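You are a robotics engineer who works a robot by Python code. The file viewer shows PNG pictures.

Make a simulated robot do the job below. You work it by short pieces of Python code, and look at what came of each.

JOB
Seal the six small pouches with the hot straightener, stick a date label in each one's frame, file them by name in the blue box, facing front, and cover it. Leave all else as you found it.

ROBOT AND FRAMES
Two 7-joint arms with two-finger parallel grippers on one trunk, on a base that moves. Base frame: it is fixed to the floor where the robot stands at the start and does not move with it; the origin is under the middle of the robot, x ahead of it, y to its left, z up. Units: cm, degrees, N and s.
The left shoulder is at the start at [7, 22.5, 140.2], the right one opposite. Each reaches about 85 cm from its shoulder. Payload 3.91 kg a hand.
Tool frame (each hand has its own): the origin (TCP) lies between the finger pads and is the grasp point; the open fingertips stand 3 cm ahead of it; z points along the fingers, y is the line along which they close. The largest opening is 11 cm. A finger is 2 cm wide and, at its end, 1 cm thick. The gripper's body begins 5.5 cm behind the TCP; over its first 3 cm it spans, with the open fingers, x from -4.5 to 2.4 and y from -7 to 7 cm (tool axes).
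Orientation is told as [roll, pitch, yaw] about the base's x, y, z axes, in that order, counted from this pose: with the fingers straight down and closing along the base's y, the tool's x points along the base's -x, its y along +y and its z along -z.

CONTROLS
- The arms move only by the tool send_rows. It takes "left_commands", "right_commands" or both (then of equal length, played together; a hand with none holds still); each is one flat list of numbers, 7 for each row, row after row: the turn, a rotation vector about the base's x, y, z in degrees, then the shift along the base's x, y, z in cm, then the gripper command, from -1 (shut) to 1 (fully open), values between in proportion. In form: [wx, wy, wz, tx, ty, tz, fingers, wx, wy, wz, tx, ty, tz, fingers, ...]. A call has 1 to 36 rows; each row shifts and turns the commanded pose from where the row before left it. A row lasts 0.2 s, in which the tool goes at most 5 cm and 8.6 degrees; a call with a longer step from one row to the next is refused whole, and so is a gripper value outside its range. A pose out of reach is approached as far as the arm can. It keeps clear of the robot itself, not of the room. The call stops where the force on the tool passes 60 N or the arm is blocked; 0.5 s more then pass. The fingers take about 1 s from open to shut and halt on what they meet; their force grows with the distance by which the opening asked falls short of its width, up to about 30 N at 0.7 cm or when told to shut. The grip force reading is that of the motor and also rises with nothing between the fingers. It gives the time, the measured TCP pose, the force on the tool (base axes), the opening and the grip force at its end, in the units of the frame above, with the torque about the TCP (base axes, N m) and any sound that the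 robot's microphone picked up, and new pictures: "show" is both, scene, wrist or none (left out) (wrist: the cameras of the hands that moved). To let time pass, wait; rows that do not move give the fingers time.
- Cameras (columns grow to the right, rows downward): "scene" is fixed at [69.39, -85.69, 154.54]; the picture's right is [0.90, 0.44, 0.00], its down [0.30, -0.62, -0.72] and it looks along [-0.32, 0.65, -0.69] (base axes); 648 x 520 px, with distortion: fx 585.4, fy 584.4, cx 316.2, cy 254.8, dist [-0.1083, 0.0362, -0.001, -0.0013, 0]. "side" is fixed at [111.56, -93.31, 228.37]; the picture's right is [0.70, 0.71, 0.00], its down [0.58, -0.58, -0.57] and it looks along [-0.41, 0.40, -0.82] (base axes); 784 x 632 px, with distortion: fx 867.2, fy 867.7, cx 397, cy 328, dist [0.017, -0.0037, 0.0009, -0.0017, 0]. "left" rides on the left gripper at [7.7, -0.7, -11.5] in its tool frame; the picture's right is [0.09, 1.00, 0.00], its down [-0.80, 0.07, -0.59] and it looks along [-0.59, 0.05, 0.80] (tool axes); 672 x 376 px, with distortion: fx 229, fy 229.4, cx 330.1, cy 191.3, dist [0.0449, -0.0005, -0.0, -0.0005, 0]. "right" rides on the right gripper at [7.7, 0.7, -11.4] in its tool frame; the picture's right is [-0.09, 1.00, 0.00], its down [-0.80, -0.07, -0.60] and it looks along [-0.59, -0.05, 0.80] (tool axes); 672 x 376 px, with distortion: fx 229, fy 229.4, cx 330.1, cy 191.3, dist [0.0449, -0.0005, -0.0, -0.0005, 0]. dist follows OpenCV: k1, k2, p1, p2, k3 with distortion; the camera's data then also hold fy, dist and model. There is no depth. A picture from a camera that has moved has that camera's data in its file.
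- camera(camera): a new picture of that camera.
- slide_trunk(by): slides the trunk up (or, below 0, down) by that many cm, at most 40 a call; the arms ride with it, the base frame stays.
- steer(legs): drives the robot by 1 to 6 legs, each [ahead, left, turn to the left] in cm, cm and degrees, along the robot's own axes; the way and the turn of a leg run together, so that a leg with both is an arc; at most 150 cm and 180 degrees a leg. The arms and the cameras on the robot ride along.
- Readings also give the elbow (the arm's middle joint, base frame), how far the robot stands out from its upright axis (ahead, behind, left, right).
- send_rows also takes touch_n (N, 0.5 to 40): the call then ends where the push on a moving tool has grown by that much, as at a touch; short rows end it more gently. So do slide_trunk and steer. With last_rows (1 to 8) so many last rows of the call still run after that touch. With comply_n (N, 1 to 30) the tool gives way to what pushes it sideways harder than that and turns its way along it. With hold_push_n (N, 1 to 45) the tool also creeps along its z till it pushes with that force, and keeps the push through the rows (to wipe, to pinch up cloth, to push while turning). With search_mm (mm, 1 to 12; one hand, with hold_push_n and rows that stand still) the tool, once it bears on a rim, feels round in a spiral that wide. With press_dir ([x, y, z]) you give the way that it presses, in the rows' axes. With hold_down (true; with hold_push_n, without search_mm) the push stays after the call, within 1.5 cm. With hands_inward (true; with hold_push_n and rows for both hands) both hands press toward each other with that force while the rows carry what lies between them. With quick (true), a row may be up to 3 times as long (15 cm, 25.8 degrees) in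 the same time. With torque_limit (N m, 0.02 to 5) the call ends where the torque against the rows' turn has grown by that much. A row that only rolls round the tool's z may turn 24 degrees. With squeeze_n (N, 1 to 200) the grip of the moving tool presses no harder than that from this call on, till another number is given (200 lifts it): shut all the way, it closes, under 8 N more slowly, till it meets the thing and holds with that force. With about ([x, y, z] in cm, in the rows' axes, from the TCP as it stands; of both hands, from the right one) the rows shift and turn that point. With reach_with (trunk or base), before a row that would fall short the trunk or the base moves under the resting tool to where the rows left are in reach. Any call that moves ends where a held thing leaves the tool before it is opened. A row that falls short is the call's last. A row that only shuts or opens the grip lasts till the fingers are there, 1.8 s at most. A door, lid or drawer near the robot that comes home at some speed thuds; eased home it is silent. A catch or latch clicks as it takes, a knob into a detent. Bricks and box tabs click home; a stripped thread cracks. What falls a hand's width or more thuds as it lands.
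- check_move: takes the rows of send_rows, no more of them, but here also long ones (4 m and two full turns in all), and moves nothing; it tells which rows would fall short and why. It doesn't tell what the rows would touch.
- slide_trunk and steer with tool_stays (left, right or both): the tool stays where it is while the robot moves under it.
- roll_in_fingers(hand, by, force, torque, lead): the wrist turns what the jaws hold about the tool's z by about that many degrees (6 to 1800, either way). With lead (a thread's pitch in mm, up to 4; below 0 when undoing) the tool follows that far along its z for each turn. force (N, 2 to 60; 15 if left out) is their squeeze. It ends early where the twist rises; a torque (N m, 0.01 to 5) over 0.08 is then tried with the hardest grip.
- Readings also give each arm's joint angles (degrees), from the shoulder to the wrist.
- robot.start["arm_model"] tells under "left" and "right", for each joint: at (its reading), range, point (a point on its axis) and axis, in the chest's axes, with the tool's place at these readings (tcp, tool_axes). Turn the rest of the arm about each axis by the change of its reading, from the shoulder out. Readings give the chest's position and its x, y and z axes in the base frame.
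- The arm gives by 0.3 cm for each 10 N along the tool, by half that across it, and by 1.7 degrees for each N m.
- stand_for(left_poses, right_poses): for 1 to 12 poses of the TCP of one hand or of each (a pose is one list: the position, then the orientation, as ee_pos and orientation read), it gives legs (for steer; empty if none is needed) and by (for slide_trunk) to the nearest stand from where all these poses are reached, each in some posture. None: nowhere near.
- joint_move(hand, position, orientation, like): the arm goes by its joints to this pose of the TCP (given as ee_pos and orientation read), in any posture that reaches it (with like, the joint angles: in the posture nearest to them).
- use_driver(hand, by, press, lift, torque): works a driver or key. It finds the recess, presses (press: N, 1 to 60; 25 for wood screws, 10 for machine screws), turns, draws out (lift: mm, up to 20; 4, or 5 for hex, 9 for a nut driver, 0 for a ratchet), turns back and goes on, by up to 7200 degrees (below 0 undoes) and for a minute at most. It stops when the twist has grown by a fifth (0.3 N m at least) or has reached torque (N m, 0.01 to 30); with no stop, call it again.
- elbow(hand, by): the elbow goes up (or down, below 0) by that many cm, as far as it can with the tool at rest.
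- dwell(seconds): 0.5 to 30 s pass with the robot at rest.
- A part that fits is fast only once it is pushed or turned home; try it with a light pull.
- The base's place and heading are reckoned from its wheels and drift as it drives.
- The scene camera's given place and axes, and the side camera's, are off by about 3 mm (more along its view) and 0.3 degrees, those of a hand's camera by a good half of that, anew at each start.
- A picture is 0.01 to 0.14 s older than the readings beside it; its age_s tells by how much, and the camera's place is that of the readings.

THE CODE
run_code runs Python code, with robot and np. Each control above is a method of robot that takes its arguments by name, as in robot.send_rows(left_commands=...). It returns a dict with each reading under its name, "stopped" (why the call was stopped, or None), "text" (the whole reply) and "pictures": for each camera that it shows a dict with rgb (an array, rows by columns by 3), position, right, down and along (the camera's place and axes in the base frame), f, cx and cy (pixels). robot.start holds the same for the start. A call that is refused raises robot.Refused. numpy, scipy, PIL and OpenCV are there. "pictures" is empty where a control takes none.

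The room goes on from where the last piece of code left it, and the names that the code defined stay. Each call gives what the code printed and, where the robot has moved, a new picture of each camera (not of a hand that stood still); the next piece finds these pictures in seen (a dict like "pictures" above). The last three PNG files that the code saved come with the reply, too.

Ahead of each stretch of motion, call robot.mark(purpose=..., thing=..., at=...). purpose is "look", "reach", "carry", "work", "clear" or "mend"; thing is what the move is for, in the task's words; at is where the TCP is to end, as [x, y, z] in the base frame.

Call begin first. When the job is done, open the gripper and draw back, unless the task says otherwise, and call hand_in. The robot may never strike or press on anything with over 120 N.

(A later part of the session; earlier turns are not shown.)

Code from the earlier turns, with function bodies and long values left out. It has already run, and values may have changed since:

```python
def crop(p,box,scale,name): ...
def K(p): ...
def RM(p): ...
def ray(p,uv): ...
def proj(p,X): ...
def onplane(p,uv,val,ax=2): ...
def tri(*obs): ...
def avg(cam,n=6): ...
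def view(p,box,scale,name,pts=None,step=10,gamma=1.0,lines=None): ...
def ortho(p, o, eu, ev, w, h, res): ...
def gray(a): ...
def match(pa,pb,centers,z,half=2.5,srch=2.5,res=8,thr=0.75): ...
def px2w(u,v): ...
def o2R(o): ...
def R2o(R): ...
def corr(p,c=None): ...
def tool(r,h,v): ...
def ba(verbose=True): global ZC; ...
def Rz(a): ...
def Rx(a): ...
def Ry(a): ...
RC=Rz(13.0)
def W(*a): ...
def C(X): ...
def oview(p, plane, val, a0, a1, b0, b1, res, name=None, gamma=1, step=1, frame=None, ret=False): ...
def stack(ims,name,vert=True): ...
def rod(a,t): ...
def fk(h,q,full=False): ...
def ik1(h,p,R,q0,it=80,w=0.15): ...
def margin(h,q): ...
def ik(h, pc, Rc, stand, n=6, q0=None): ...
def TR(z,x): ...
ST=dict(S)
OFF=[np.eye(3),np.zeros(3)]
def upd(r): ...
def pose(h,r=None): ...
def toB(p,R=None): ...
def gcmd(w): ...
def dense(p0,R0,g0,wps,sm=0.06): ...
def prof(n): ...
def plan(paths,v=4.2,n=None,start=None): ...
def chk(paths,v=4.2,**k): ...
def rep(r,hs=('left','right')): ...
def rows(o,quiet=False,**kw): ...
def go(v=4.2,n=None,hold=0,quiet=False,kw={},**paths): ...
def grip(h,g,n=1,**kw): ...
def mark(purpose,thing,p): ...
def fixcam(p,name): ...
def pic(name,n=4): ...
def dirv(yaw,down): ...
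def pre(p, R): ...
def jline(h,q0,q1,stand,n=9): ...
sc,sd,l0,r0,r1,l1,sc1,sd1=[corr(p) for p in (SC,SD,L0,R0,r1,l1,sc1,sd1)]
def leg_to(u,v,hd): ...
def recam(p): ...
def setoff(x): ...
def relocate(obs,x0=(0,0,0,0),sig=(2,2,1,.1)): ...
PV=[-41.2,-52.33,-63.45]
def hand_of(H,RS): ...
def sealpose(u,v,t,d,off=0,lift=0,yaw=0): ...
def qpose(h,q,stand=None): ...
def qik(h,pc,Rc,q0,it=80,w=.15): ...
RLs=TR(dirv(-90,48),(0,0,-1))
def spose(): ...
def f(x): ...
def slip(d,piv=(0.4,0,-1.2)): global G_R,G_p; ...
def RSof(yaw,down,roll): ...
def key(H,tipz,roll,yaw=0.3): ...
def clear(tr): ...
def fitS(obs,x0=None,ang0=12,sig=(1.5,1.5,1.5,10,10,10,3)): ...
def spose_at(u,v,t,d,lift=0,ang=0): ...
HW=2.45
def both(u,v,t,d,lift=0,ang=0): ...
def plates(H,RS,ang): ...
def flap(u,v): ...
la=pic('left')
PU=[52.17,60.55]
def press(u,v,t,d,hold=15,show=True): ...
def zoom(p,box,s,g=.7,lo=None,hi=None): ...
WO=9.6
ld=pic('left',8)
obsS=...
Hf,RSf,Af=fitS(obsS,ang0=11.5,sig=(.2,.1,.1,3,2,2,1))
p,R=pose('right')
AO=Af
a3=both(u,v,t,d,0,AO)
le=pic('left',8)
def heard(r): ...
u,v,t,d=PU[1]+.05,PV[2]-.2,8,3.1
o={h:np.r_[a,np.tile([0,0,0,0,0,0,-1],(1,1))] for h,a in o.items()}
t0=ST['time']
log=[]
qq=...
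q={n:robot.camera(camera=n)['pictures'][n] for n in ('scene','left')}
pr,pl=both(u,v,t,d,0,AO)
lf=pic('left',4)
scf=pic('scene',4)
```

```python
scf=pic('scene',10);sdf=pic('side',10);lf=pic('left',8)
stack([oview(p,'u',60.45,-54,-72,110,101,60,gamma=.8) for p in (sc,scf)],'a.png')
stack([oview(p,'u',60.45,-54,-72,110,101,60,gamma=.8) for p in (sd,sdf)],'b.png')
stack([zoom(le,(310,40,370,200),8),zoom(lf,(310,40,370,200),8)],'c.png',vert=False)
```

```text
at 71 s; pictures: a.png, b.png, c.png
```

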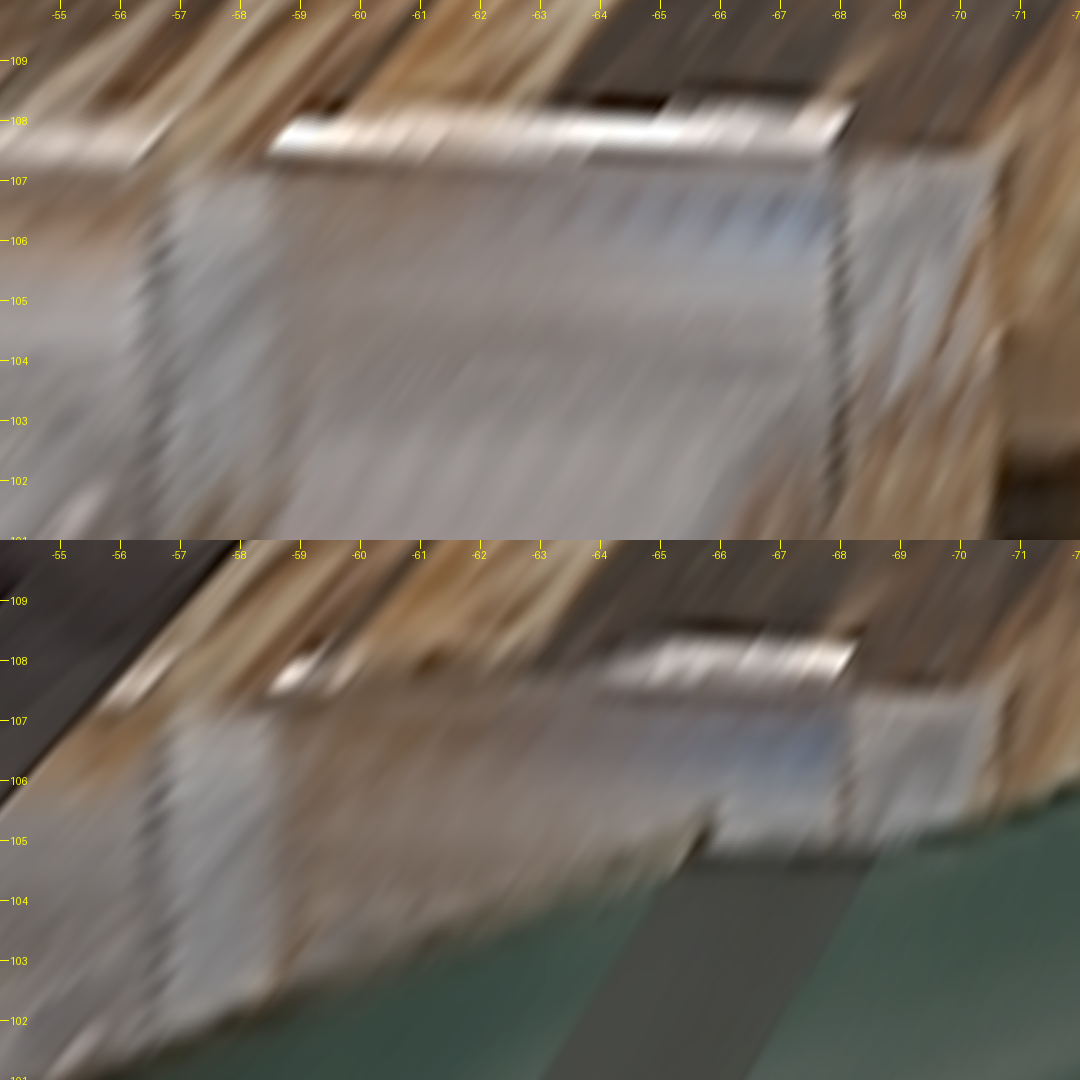

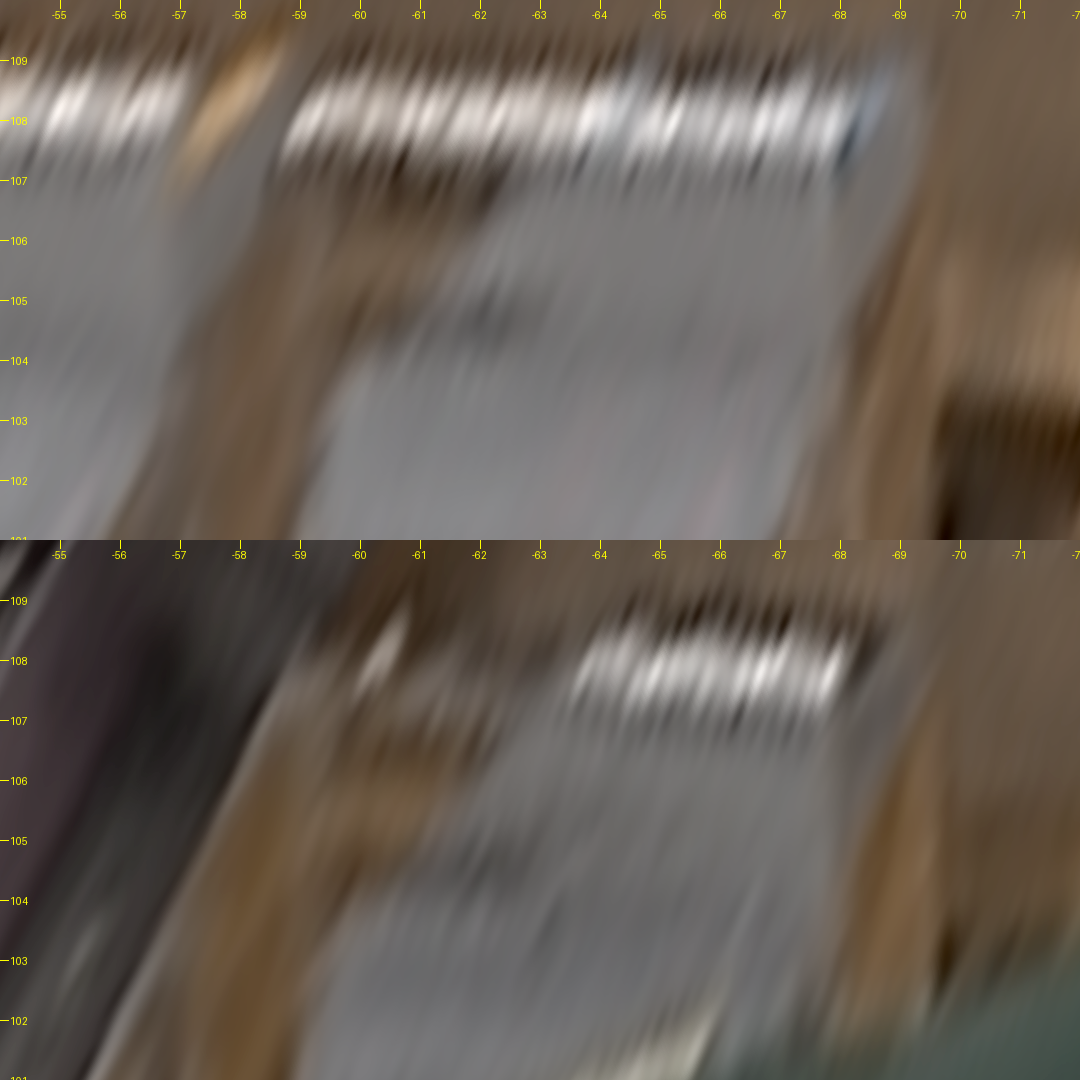

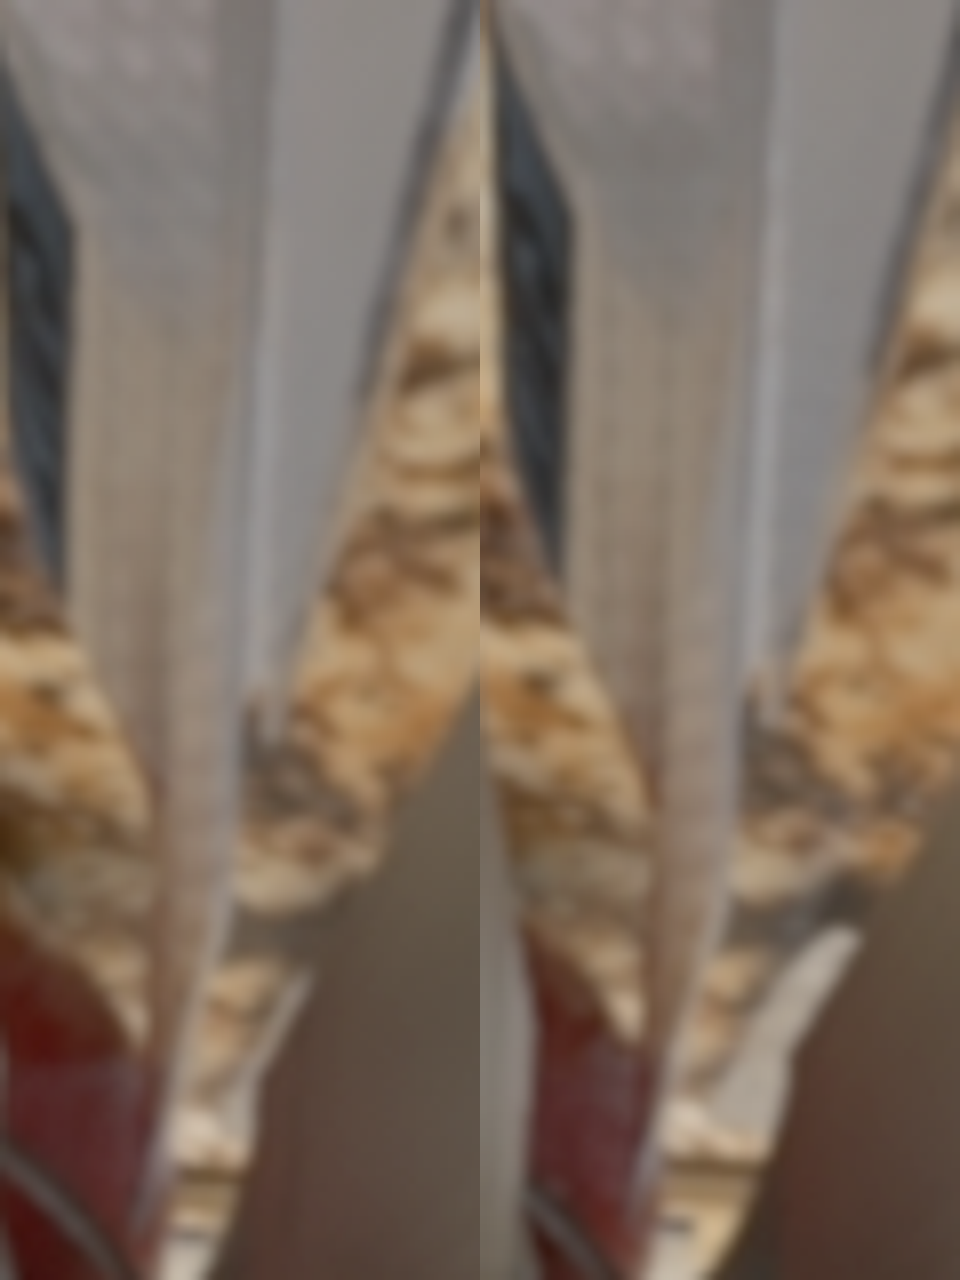

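```python
u,v,t,d=PU[1]+.05,PV[2]-.2,8,3.3
pr,pl=both(u,v,t,d,0,0.3)
mark('work','seal the SALT pouch',pl[0])
o,_=plan({'left':[(pl[0],RLs,gcmd(3.8))],'right':[pr]},n=5)
o={h:np.r_[a,np.tile([0,0,0,0,0,0,-1],(1,1))] for h,a in o.items()};o['left'][5:,6]=gcmd(2.6)
r=rows(o)
q={n:fixcam(robot.camera(camera=n)['pictures'][n],n) for n in ('scene','left','right','side')};Hq=spose()
pr,pl=both(u,v,t,d,0,AO)
r=go(left=[(pl[0],RLs,gcmd(WO))],right=[pr],n=5)
view(q['left'],(290,10,400,220),6,'a.png',gamma=.6,lines=plates(*Hq,0.3)+[flap(PU[1],PV[2])])
view(q['right'],(290,60,420,170),8,'b.png',gamma=.6,lines=plates(*Hq,0.3)[:1]+[flap(PU[1],PV[2])])
```

```text
left p [ 60.74 -63.23 108.11] z [ 0.   -0.67 -0.75] x [-0.    0.75 -0.67] w 4.03 gf 28.7 F [-0.12  2.59  2.9 ] M [0.21 0.11 0.2 ] q [ 69.  22. -75.  65. -62.  13.  38.]
right p [ 62.4  -84.68 110.22] z [ 0.09  0.99 -0.1 ] x [ 0.99 -0.09 -0.04] w 3.04 gf 28.3 F [-0.1  -2.65 -2.8 ] M [-0.45  0.06 -0.07] q [ 64.  42. -82.  44. -47.  78. -66.]
time: 72.8 | left joints allow a turn about the tool's z of: [260.0, -150.0] | right joints allow a turn about the tool's z of: [210.0, -210.0] | heard: click | stopped: None
left p [ 60.55 -63.64 107.84] z [-0.   -0.67 -0.74] x [ 0.    0.74 -0.67] w 9.64 gf 0.1 F [-0.07  0.12  0.6 ] M [-0.03  0.02 -0.01] q [ 69.  22. -75.  65. -61.  13.  38.]
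right p [ 62.32 -84.63 109.96] z [ 0.18  0.98 -0.11] x [ 0.98 -0.18 -0.02] w 3.04 gf 28.4 F [ 0.51 -0.02 -3.1 ] M [-0.54  0.01  0.04] q [ 55.  46. -68.  52. -49.  67. -67.]
time: 74.8 | left joints allow a turn about the tool's z of: [260.0, -150.0] | right joints allow a turn about the tool's z of: [270.0, -210.0] | stopped: None
at 75 s; pictures: scene, side, a.png, b.png
```

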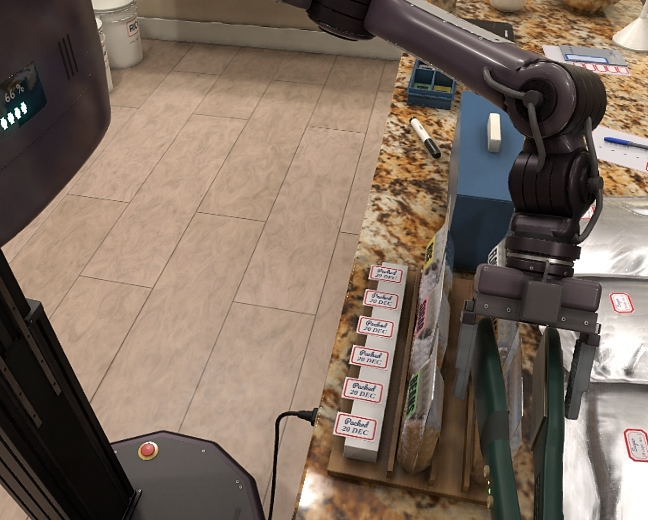

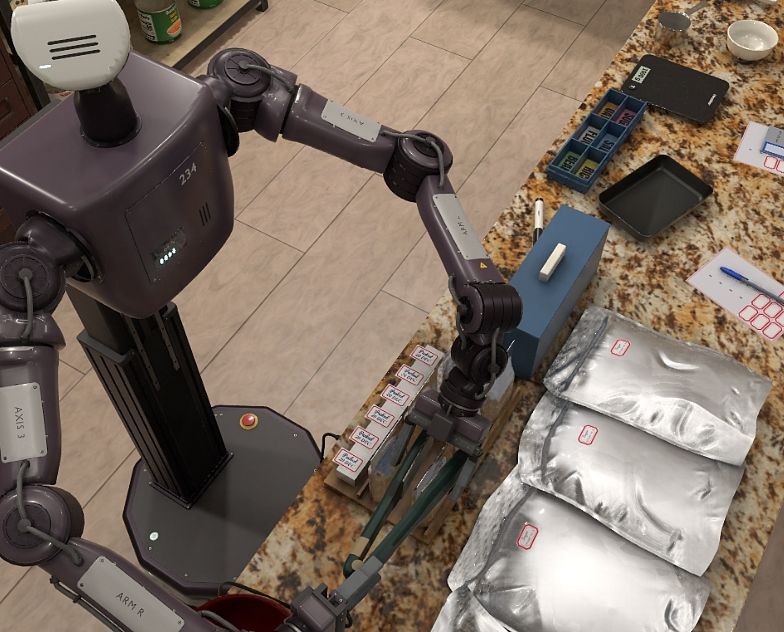

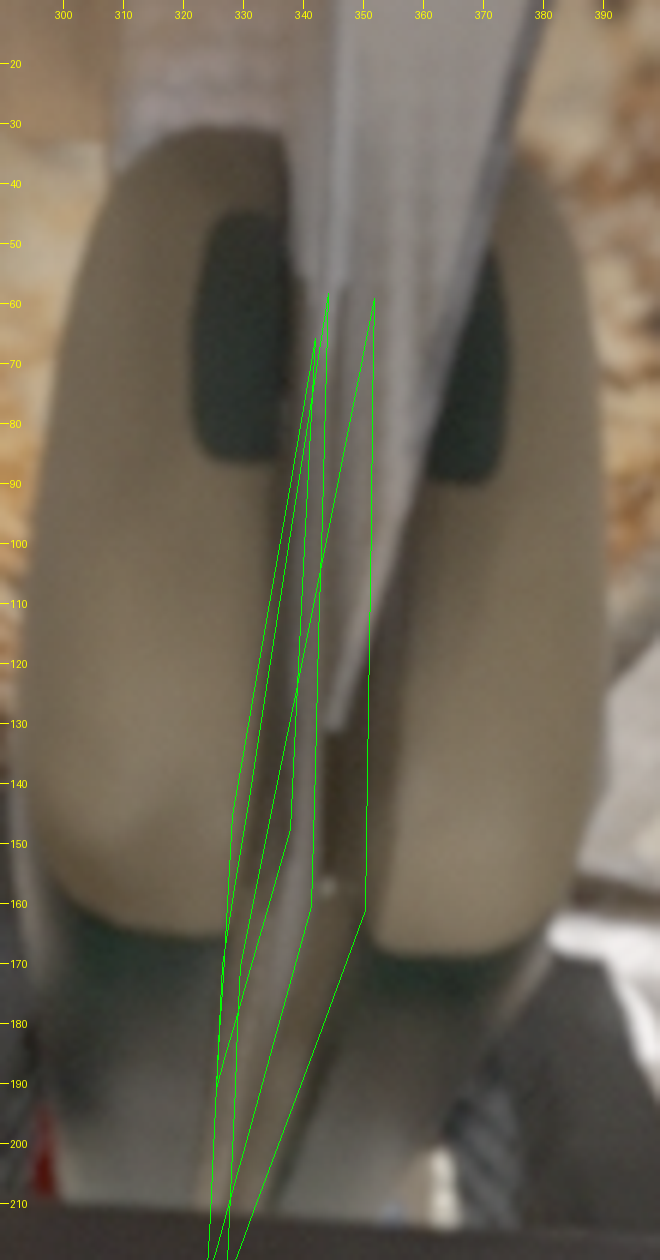

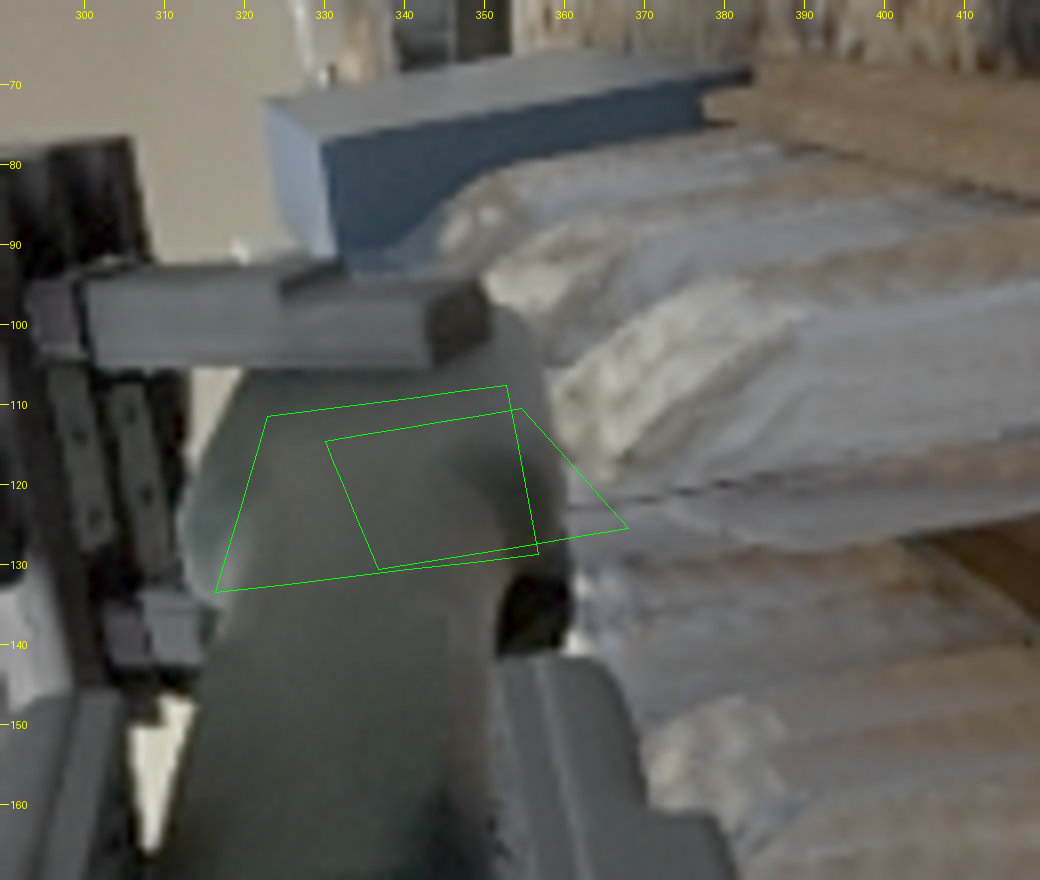

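```python
a1=both(PU[1],PV[2]-.2,9,2.8,3.8,AO);a2=both(PU[0],PV[2]+1,10,2.8,4.8,AO);a15=both(PU[1]-1.5,PV[2],10,2.8,4.9,AO)
mark('carry','hot straightener to the front row',a2[0][0])
r=go(left=[a1[1],a15[1],a2[1]],right=[a1[0],a15[0],a2[0]],v=2.8)
lg_=pic('left',10);scg=pic('scene',10);sdg=pic('side',10);rg=pic('right',8)
view(lg_,(400,0,600,170),6,'a.png',gamma=.8)
stack([oview(p,'u',60.5,-50,-72,110,101,50,gamma=.8) for p in (lg_,scg,sc)],'b.png')
stack([zoom(scg,(470,300,540,460),7),zoom(sc,(470,300,540,460),7)],'c.png',vert=False)
```

```text
left p [ 52.05 -62.02 113.27] z [-0.   -0.67 -0.74] x [ 0.    0.74 -0.67] w 9.64 gf 0.1 F [0.04 0.61 0.2 ] M [0.02 0.01 0.01] q [ 65.  36. -67.  95. -65.   6.  51.]
right p [ 53.36 -83.59 116.34] z [ 0.18  0.97 -0.14] x [ 0.98 -0.19 -0.02] w 3.04 gf 28.3 F [-0.57  0.64 -4.6 ] M [-0.56 -0.03  0.01] q [ 28.  65. -38.  90. -43.  52. -52.]
time: 77.4 | left joints allow a turn about the tool's z of: [260.0, -130.0] | right joints allow a turn about the tool's z of: [240.0, -140.0] | stopped: None
at 78 s; pictures: scene, right, left, side, a.png, b.png, c.png
```

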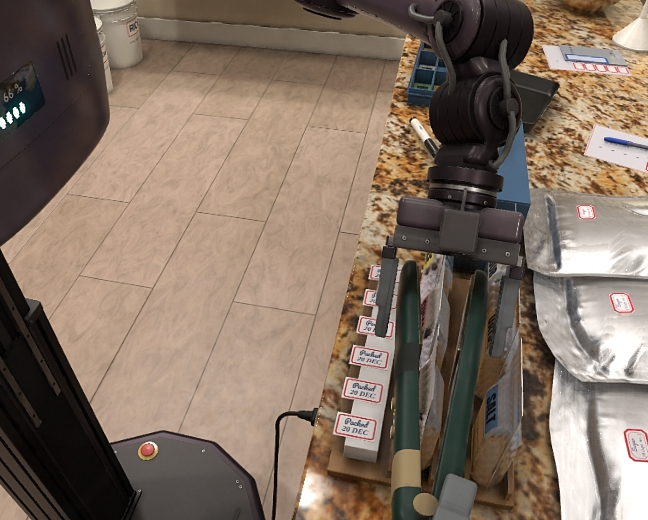

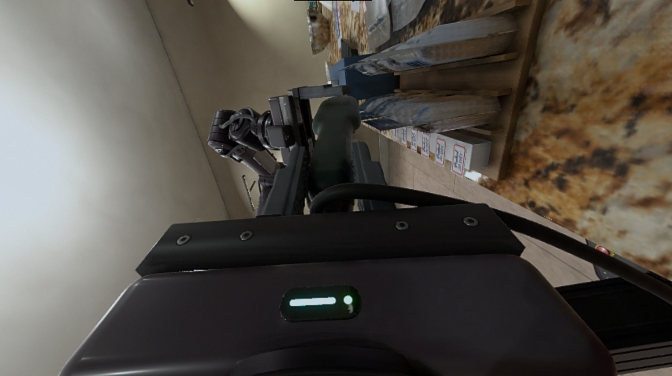

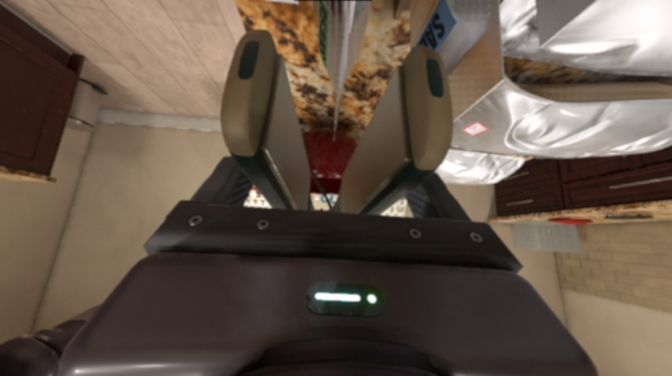

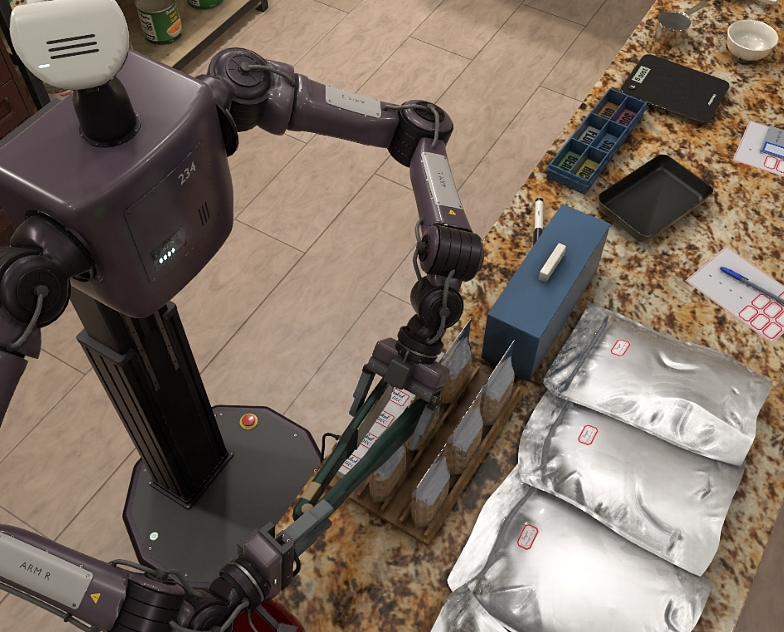

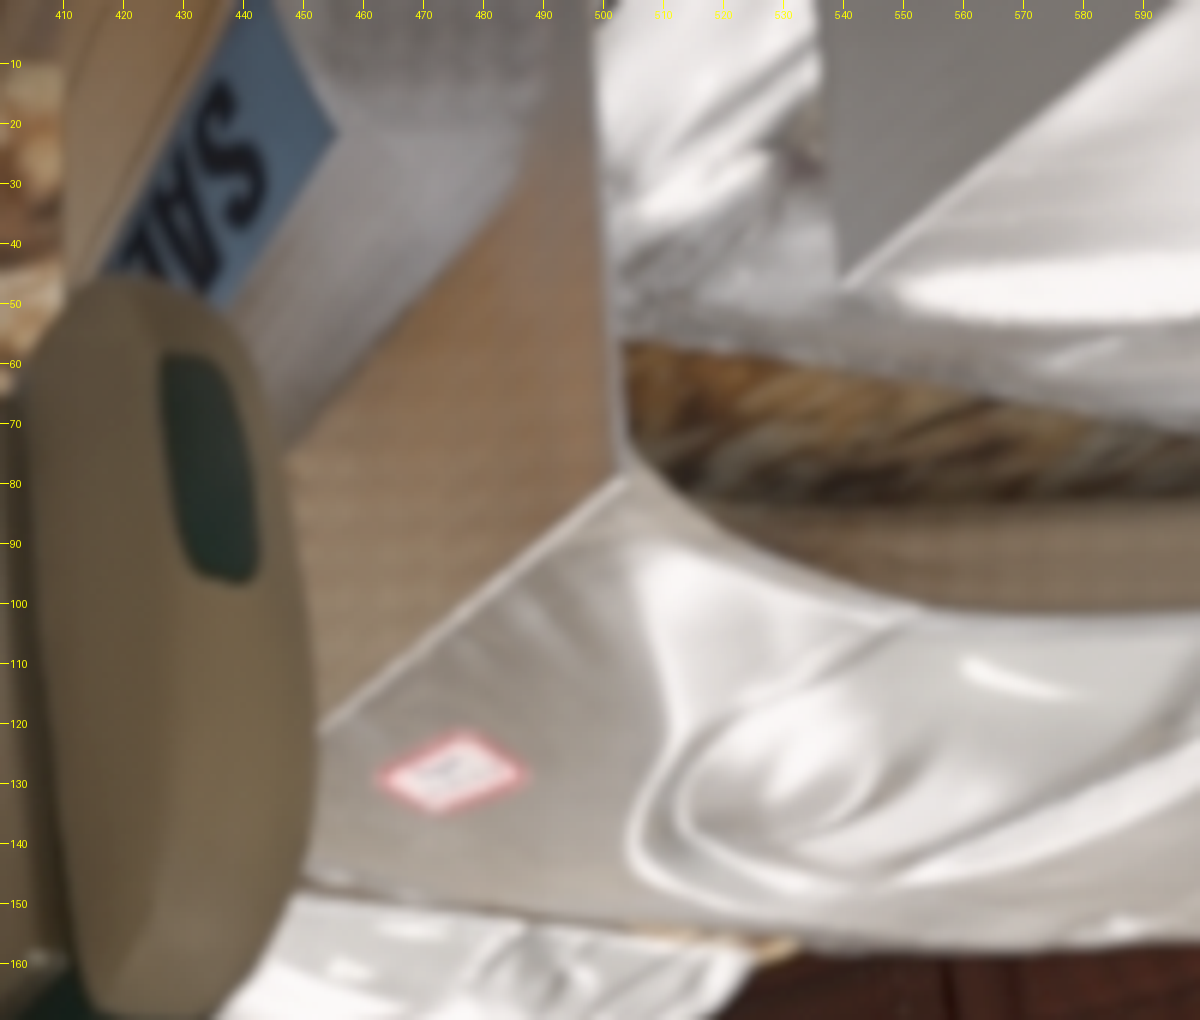

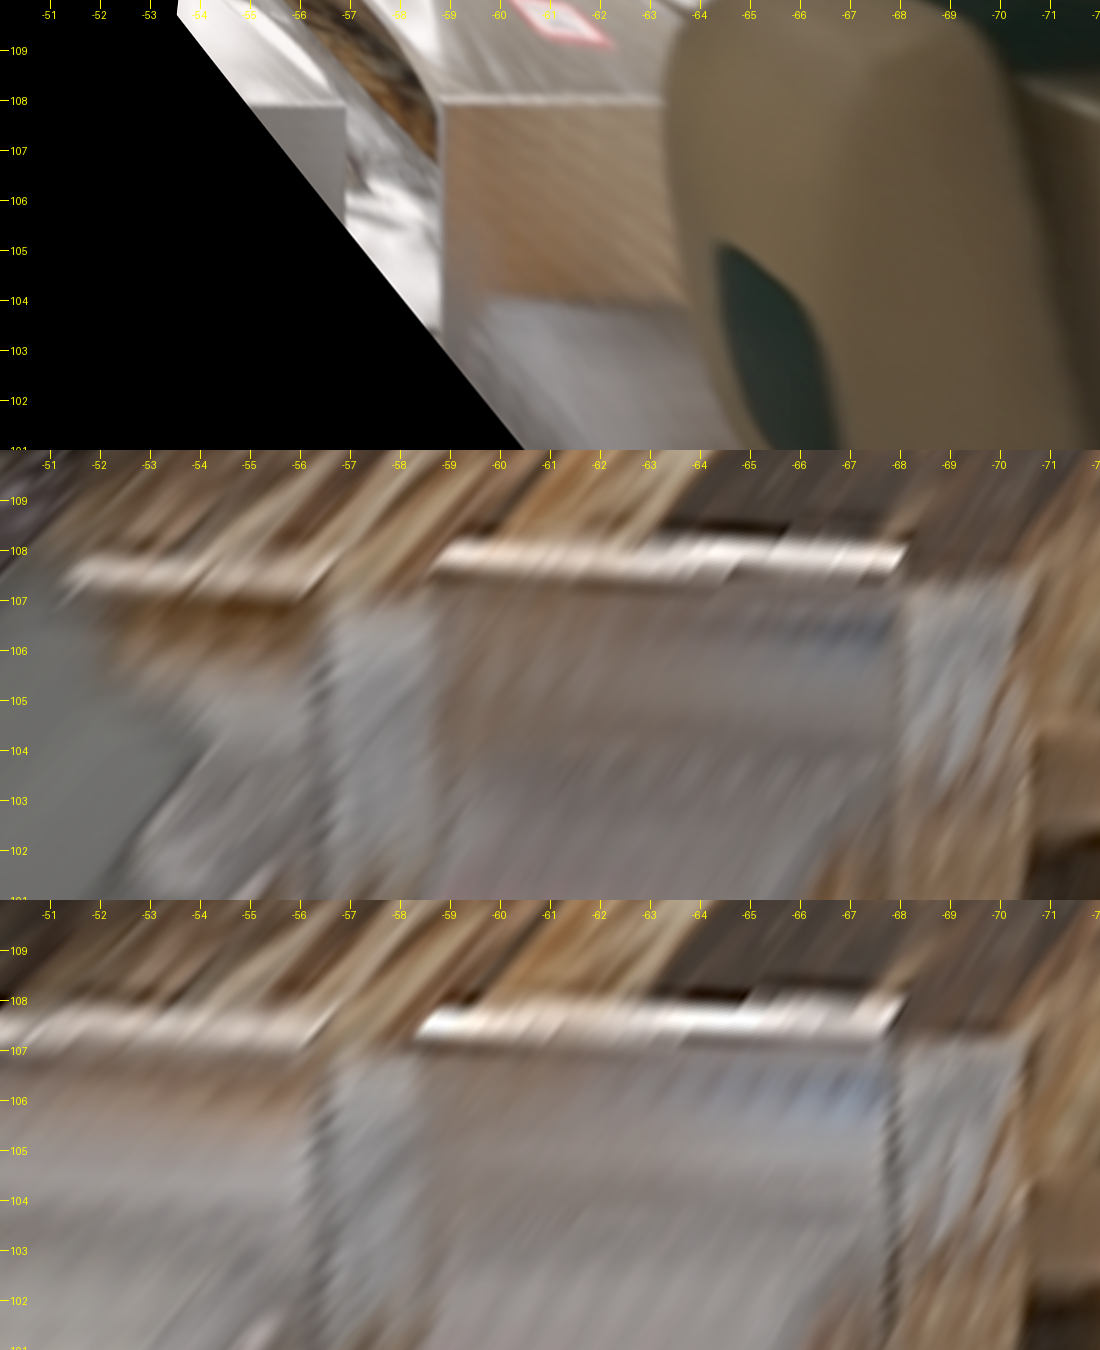

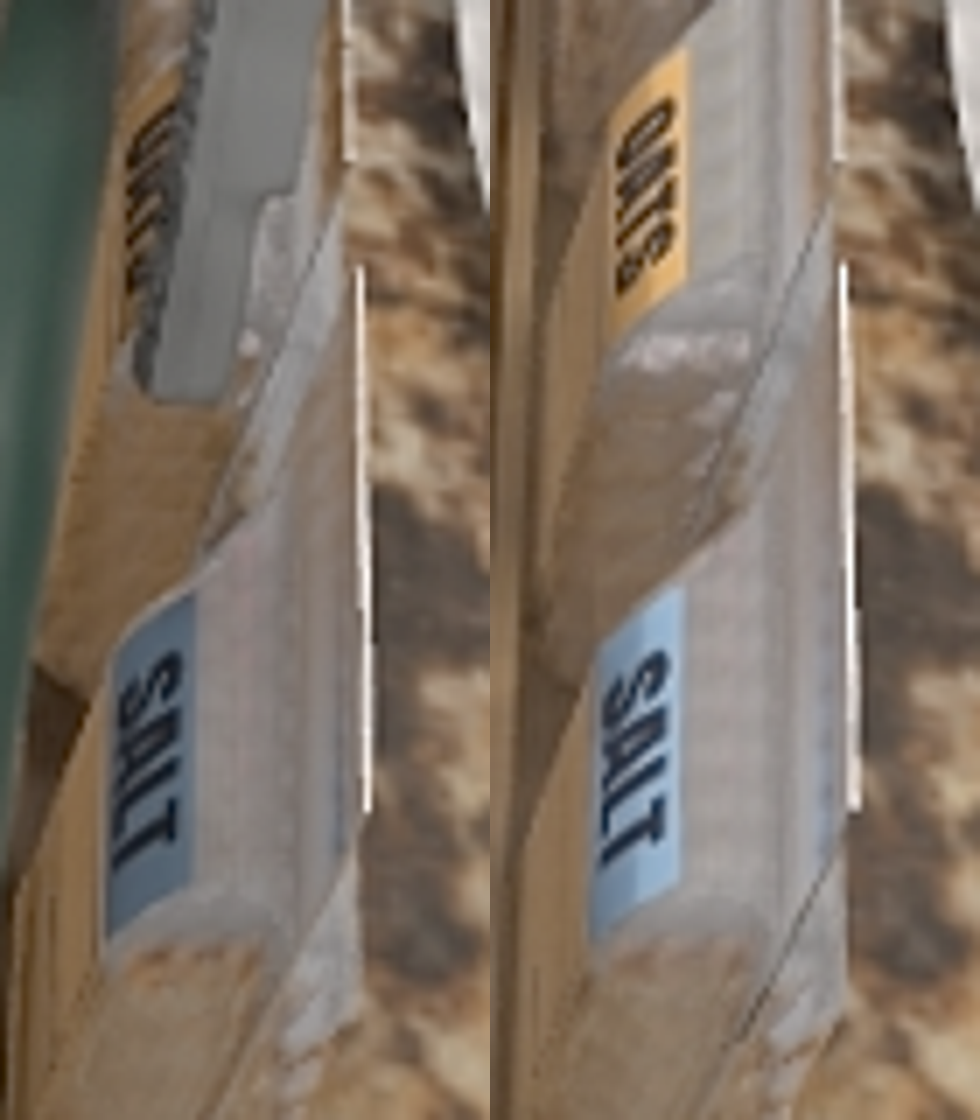

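```python
def links(h):
    p,R,P,A=fk(h,np.array(ST[h+'_joint angles']),True);B=np.array(ST['chest axes']).T
    return np.array([RC.T@(OFF[0]@(B@x+ST['chest position'])+OFF[1]) for x in P[3:6]]),A[5]@B.T@OFF[0].T@RC
u,v,t,d=PU[1],PV[1]+.1,5.5,3.4
a1=both(u-1,v-1,9,2.8,4.8,AO);a2=both(u,v,7,d,3,AO);a3=both(u,v,t,d,0,AO)
print(a3[0][0],a3[0][0]-19*a3[0][1][:,2])
mark('carry','hot straightener onto the OATS pouch',a3[0][0])
r=go(left=[a1[1],a2[1]],right=[a1[0],a2[0]],v=3)
r=go(left=[a3[1]],right=[a3[0]],v=1.2,kw=dict(touch_n=4))
print(links('right'))
lh=pic('left',4);sch=pic('scene',6);sdh=pic('side',6)
view(lh,(220,10,480,220),4.5,'a.png',gamma=.6,lines=plates(*spose(),AO)+[flap(PU[1],PV[1])])
view(sch,(450,220,600,520),4.5,'b.png',gamma=.7,lines=plates(*spose(),AO)[:1]+[flap(PU[1],PV[1])])
```

```text
[ 62.08 -73.52 109.11] [ 58.63 -92.17 110.28]
left p [ 60.61 -51.74 110.75] z [ 0.   -0.67 -0.74] x [-0.    0.74 -0.67] w 9.64 gf 0.1 F [-0.46 -0.2   0.  ] M [-0.02  0.05  0.01] q [ 70.  36. -71.  70. -69.  18.  31.]
right p [ 62.29 -73.49 112.74] z [ 0.18  0.98 -0.09] x [ 0.98 -0.19 -0.02] w 3.04 gf 28.6 F [-0.34 -0.13 -3.8 ] M [-0.54 -0.02 -0.04] q [ 46.  42. -52.  68. -44.  48. -58.]
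time: 80.2 | left joints allow a turn about the tool's z of: [250.0, -150.0] | right joints allow a turn about the tool's z of: [260.0, -190.0] | stopped: None
left p [ 60.55 -52.16 108.07] z [ 0.   -0.67 -0.74] x [-0.    0.74 -0.67] w 9.64 gf 0.1 F [-0.11 -0.9  -0.6 ] M [-0.01  0.    0.01] q [ 67.  35. -72.  68. -67.  18.  29.]
right p [ 62.01 -73.54 109.11] z [ 0.18  0.98 -0.06] x [ 0.98 -0.18 -0.03] w 3.04 gf 28.5 F [-0.1   0.02 -2.7 ] M [-0.58 -0.01 -0.02] q [ 45.  39. -56.  61. -43.  53. -62.]
time: 82.3 | left joints allow a turn about the tool's z of: [250.0, -150.0] | right joints allow a turn about the tool's z of: [260.0, -200.0] | stopped: None
(array([[  27.99, -101.46,  123.87],
       [  54.84,  -95.58,  116.04],
       [  58.27,  -91.92,  110.46]]), array([ 0.88, -0.14,  0.45]))
at 82 s; pictures: scene, right, left, side, a.png, b.png
```

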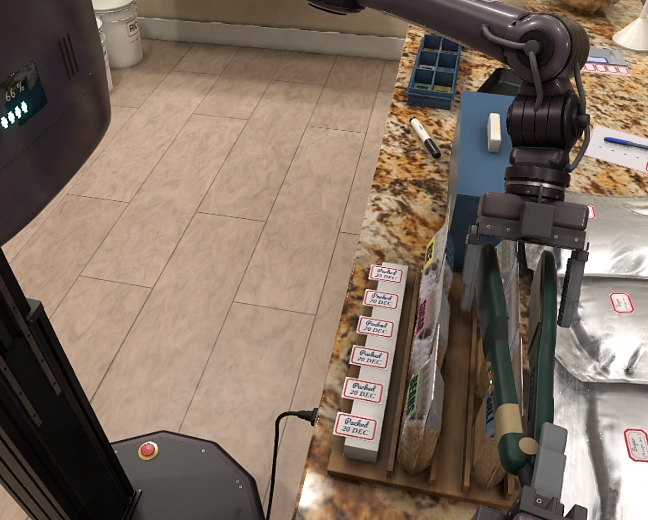

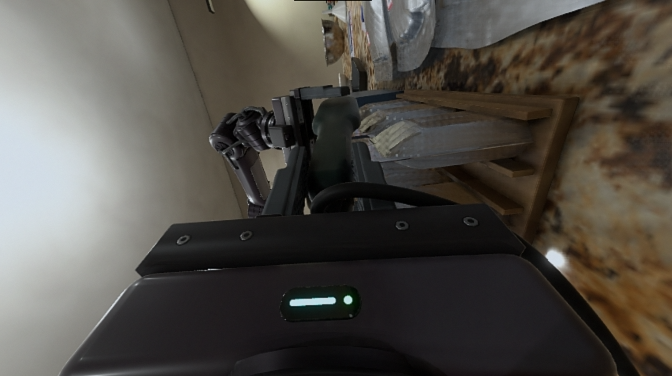

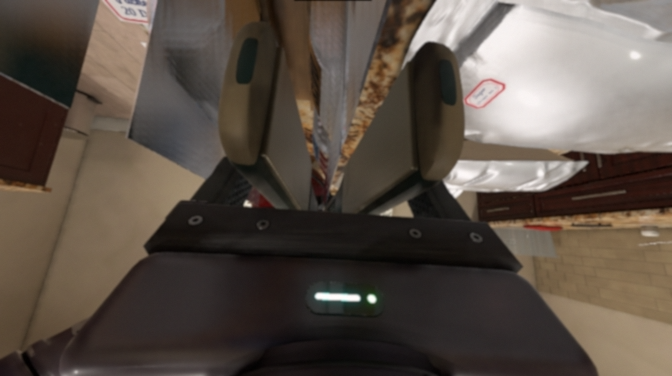

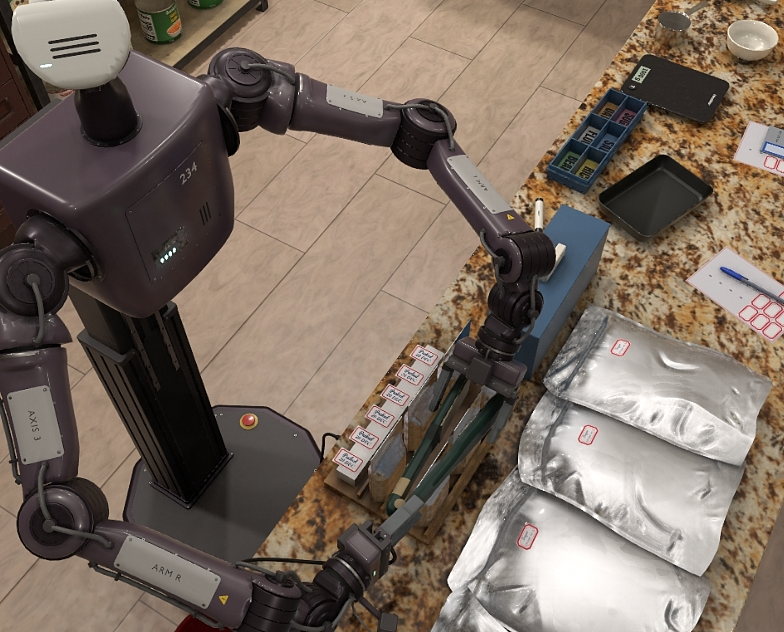

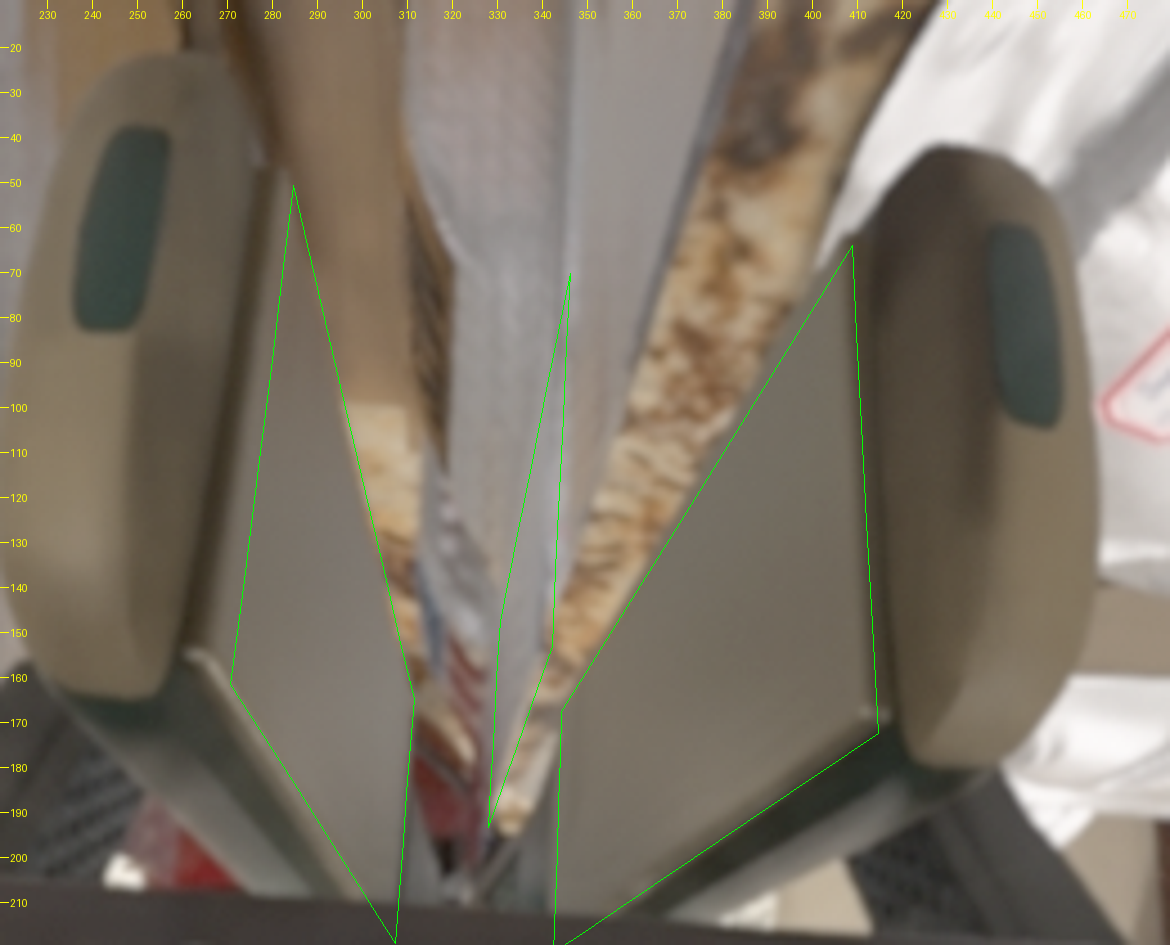

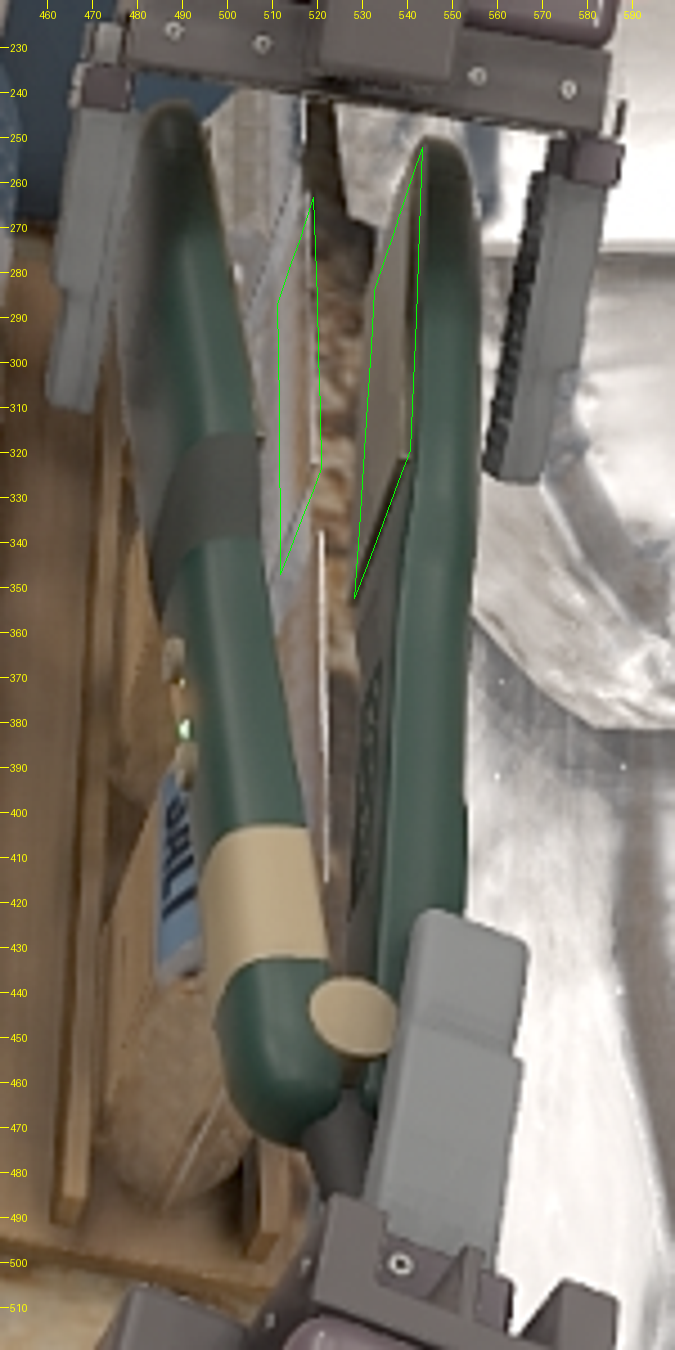

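```python
def press(u,v,t,d,sec,quiet=False):
    pr,pl=both(u,v,t,d,0,0.3)
    o,_=plan({'left':[(pl[0],RLs,gcmd(3.8))],'right':[pr]},n=5)
    o={h:np.r_[a,np.tile([0,0,0,0,0,0,-1],(1,1))] for h,a in o.items()};o['left'][5:,6]=gcmd(2.6)
    r=rows(o,quiet=quiet)
    r=upd(robot.dwell(seconds=max(.5,sec-1.0)));print('held',ST['left_grip_width'],ST['left_gripper_force'],heard(r),RC.T@ST['left_ft_force'],RC.T@ST['right_ft_force'])
    q={n:fixcam(robot.camera(camera=n)['pictures'][n],n) for n in ('scene','left')}
    pr,pl=both(u,v,t,d,0,AO)
    r=go(left=[(pl[0],RLs,gcmd(WO))],right=[pr],n=5,quiet=True);print('open',heard(r),ST['time'],ST['right_grip_width'])
    return q
mark('work','seal the OATS pouch',pose('left')[0])
q=press(PU[1],PV[1]+.1,5.5,3.25,4)
li=pic('left',6);sci=pic('scene',8);sdi=pic('side',8)
stack([zoom(q['left'],(290,20,400,220),5),zoom(lh,(300,20,370,220),5),zoom(li,(300,20,370,220),5)],'a.png',vert=False)
stack([zoom(q['scene'],(480,230,560,470),5),zoom(sch,(480,230,560,470),5),zoom(sci,(480,230,560,470),5)],'b.png',vert=False)
stack([zoom(sdh,(430,380,500,460),9),zoom(sdi,(430,380,500,460),9)],'c.png',vert=False)
```

```text
left p [ 60.53 -51.85 107.98] z [-0.   -0.67 -0.74] x [-0.    0.74 -0.67] w 4.01 gf 28.3 F [ 0.43 -0.82  2.5 ] M [-0.02 -0.04  0.01] q [ 69.  36. -74.  68. -66.  20.  30.]
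right p [ 62.19 -73.47 109.24] z [ 0.08  0.99 -0.06] x [ 1.   -0.09 -0.03] w 3.04 gf 28.7 F [-0.66  0.25 -4.1 ] M [-0.52  0.1   0.01] q [ 54.  36. -66.  53. -46.  61. -64.]
time: 84.3 | left joints allow a turn about the tool's z of: [250.0, -150.0] | right joints allow a turn about the tool's z of: [270.0, -210.0] | heard: click | stopped: None
held 4.01 28.2 [] [ 1.14 -1.29  2.9 ] [-1.42  0.94 -4.8 ]
open [] 88.8 3.04
at 89 s; pictures: scene, side, a.png, b.png, c.png
```

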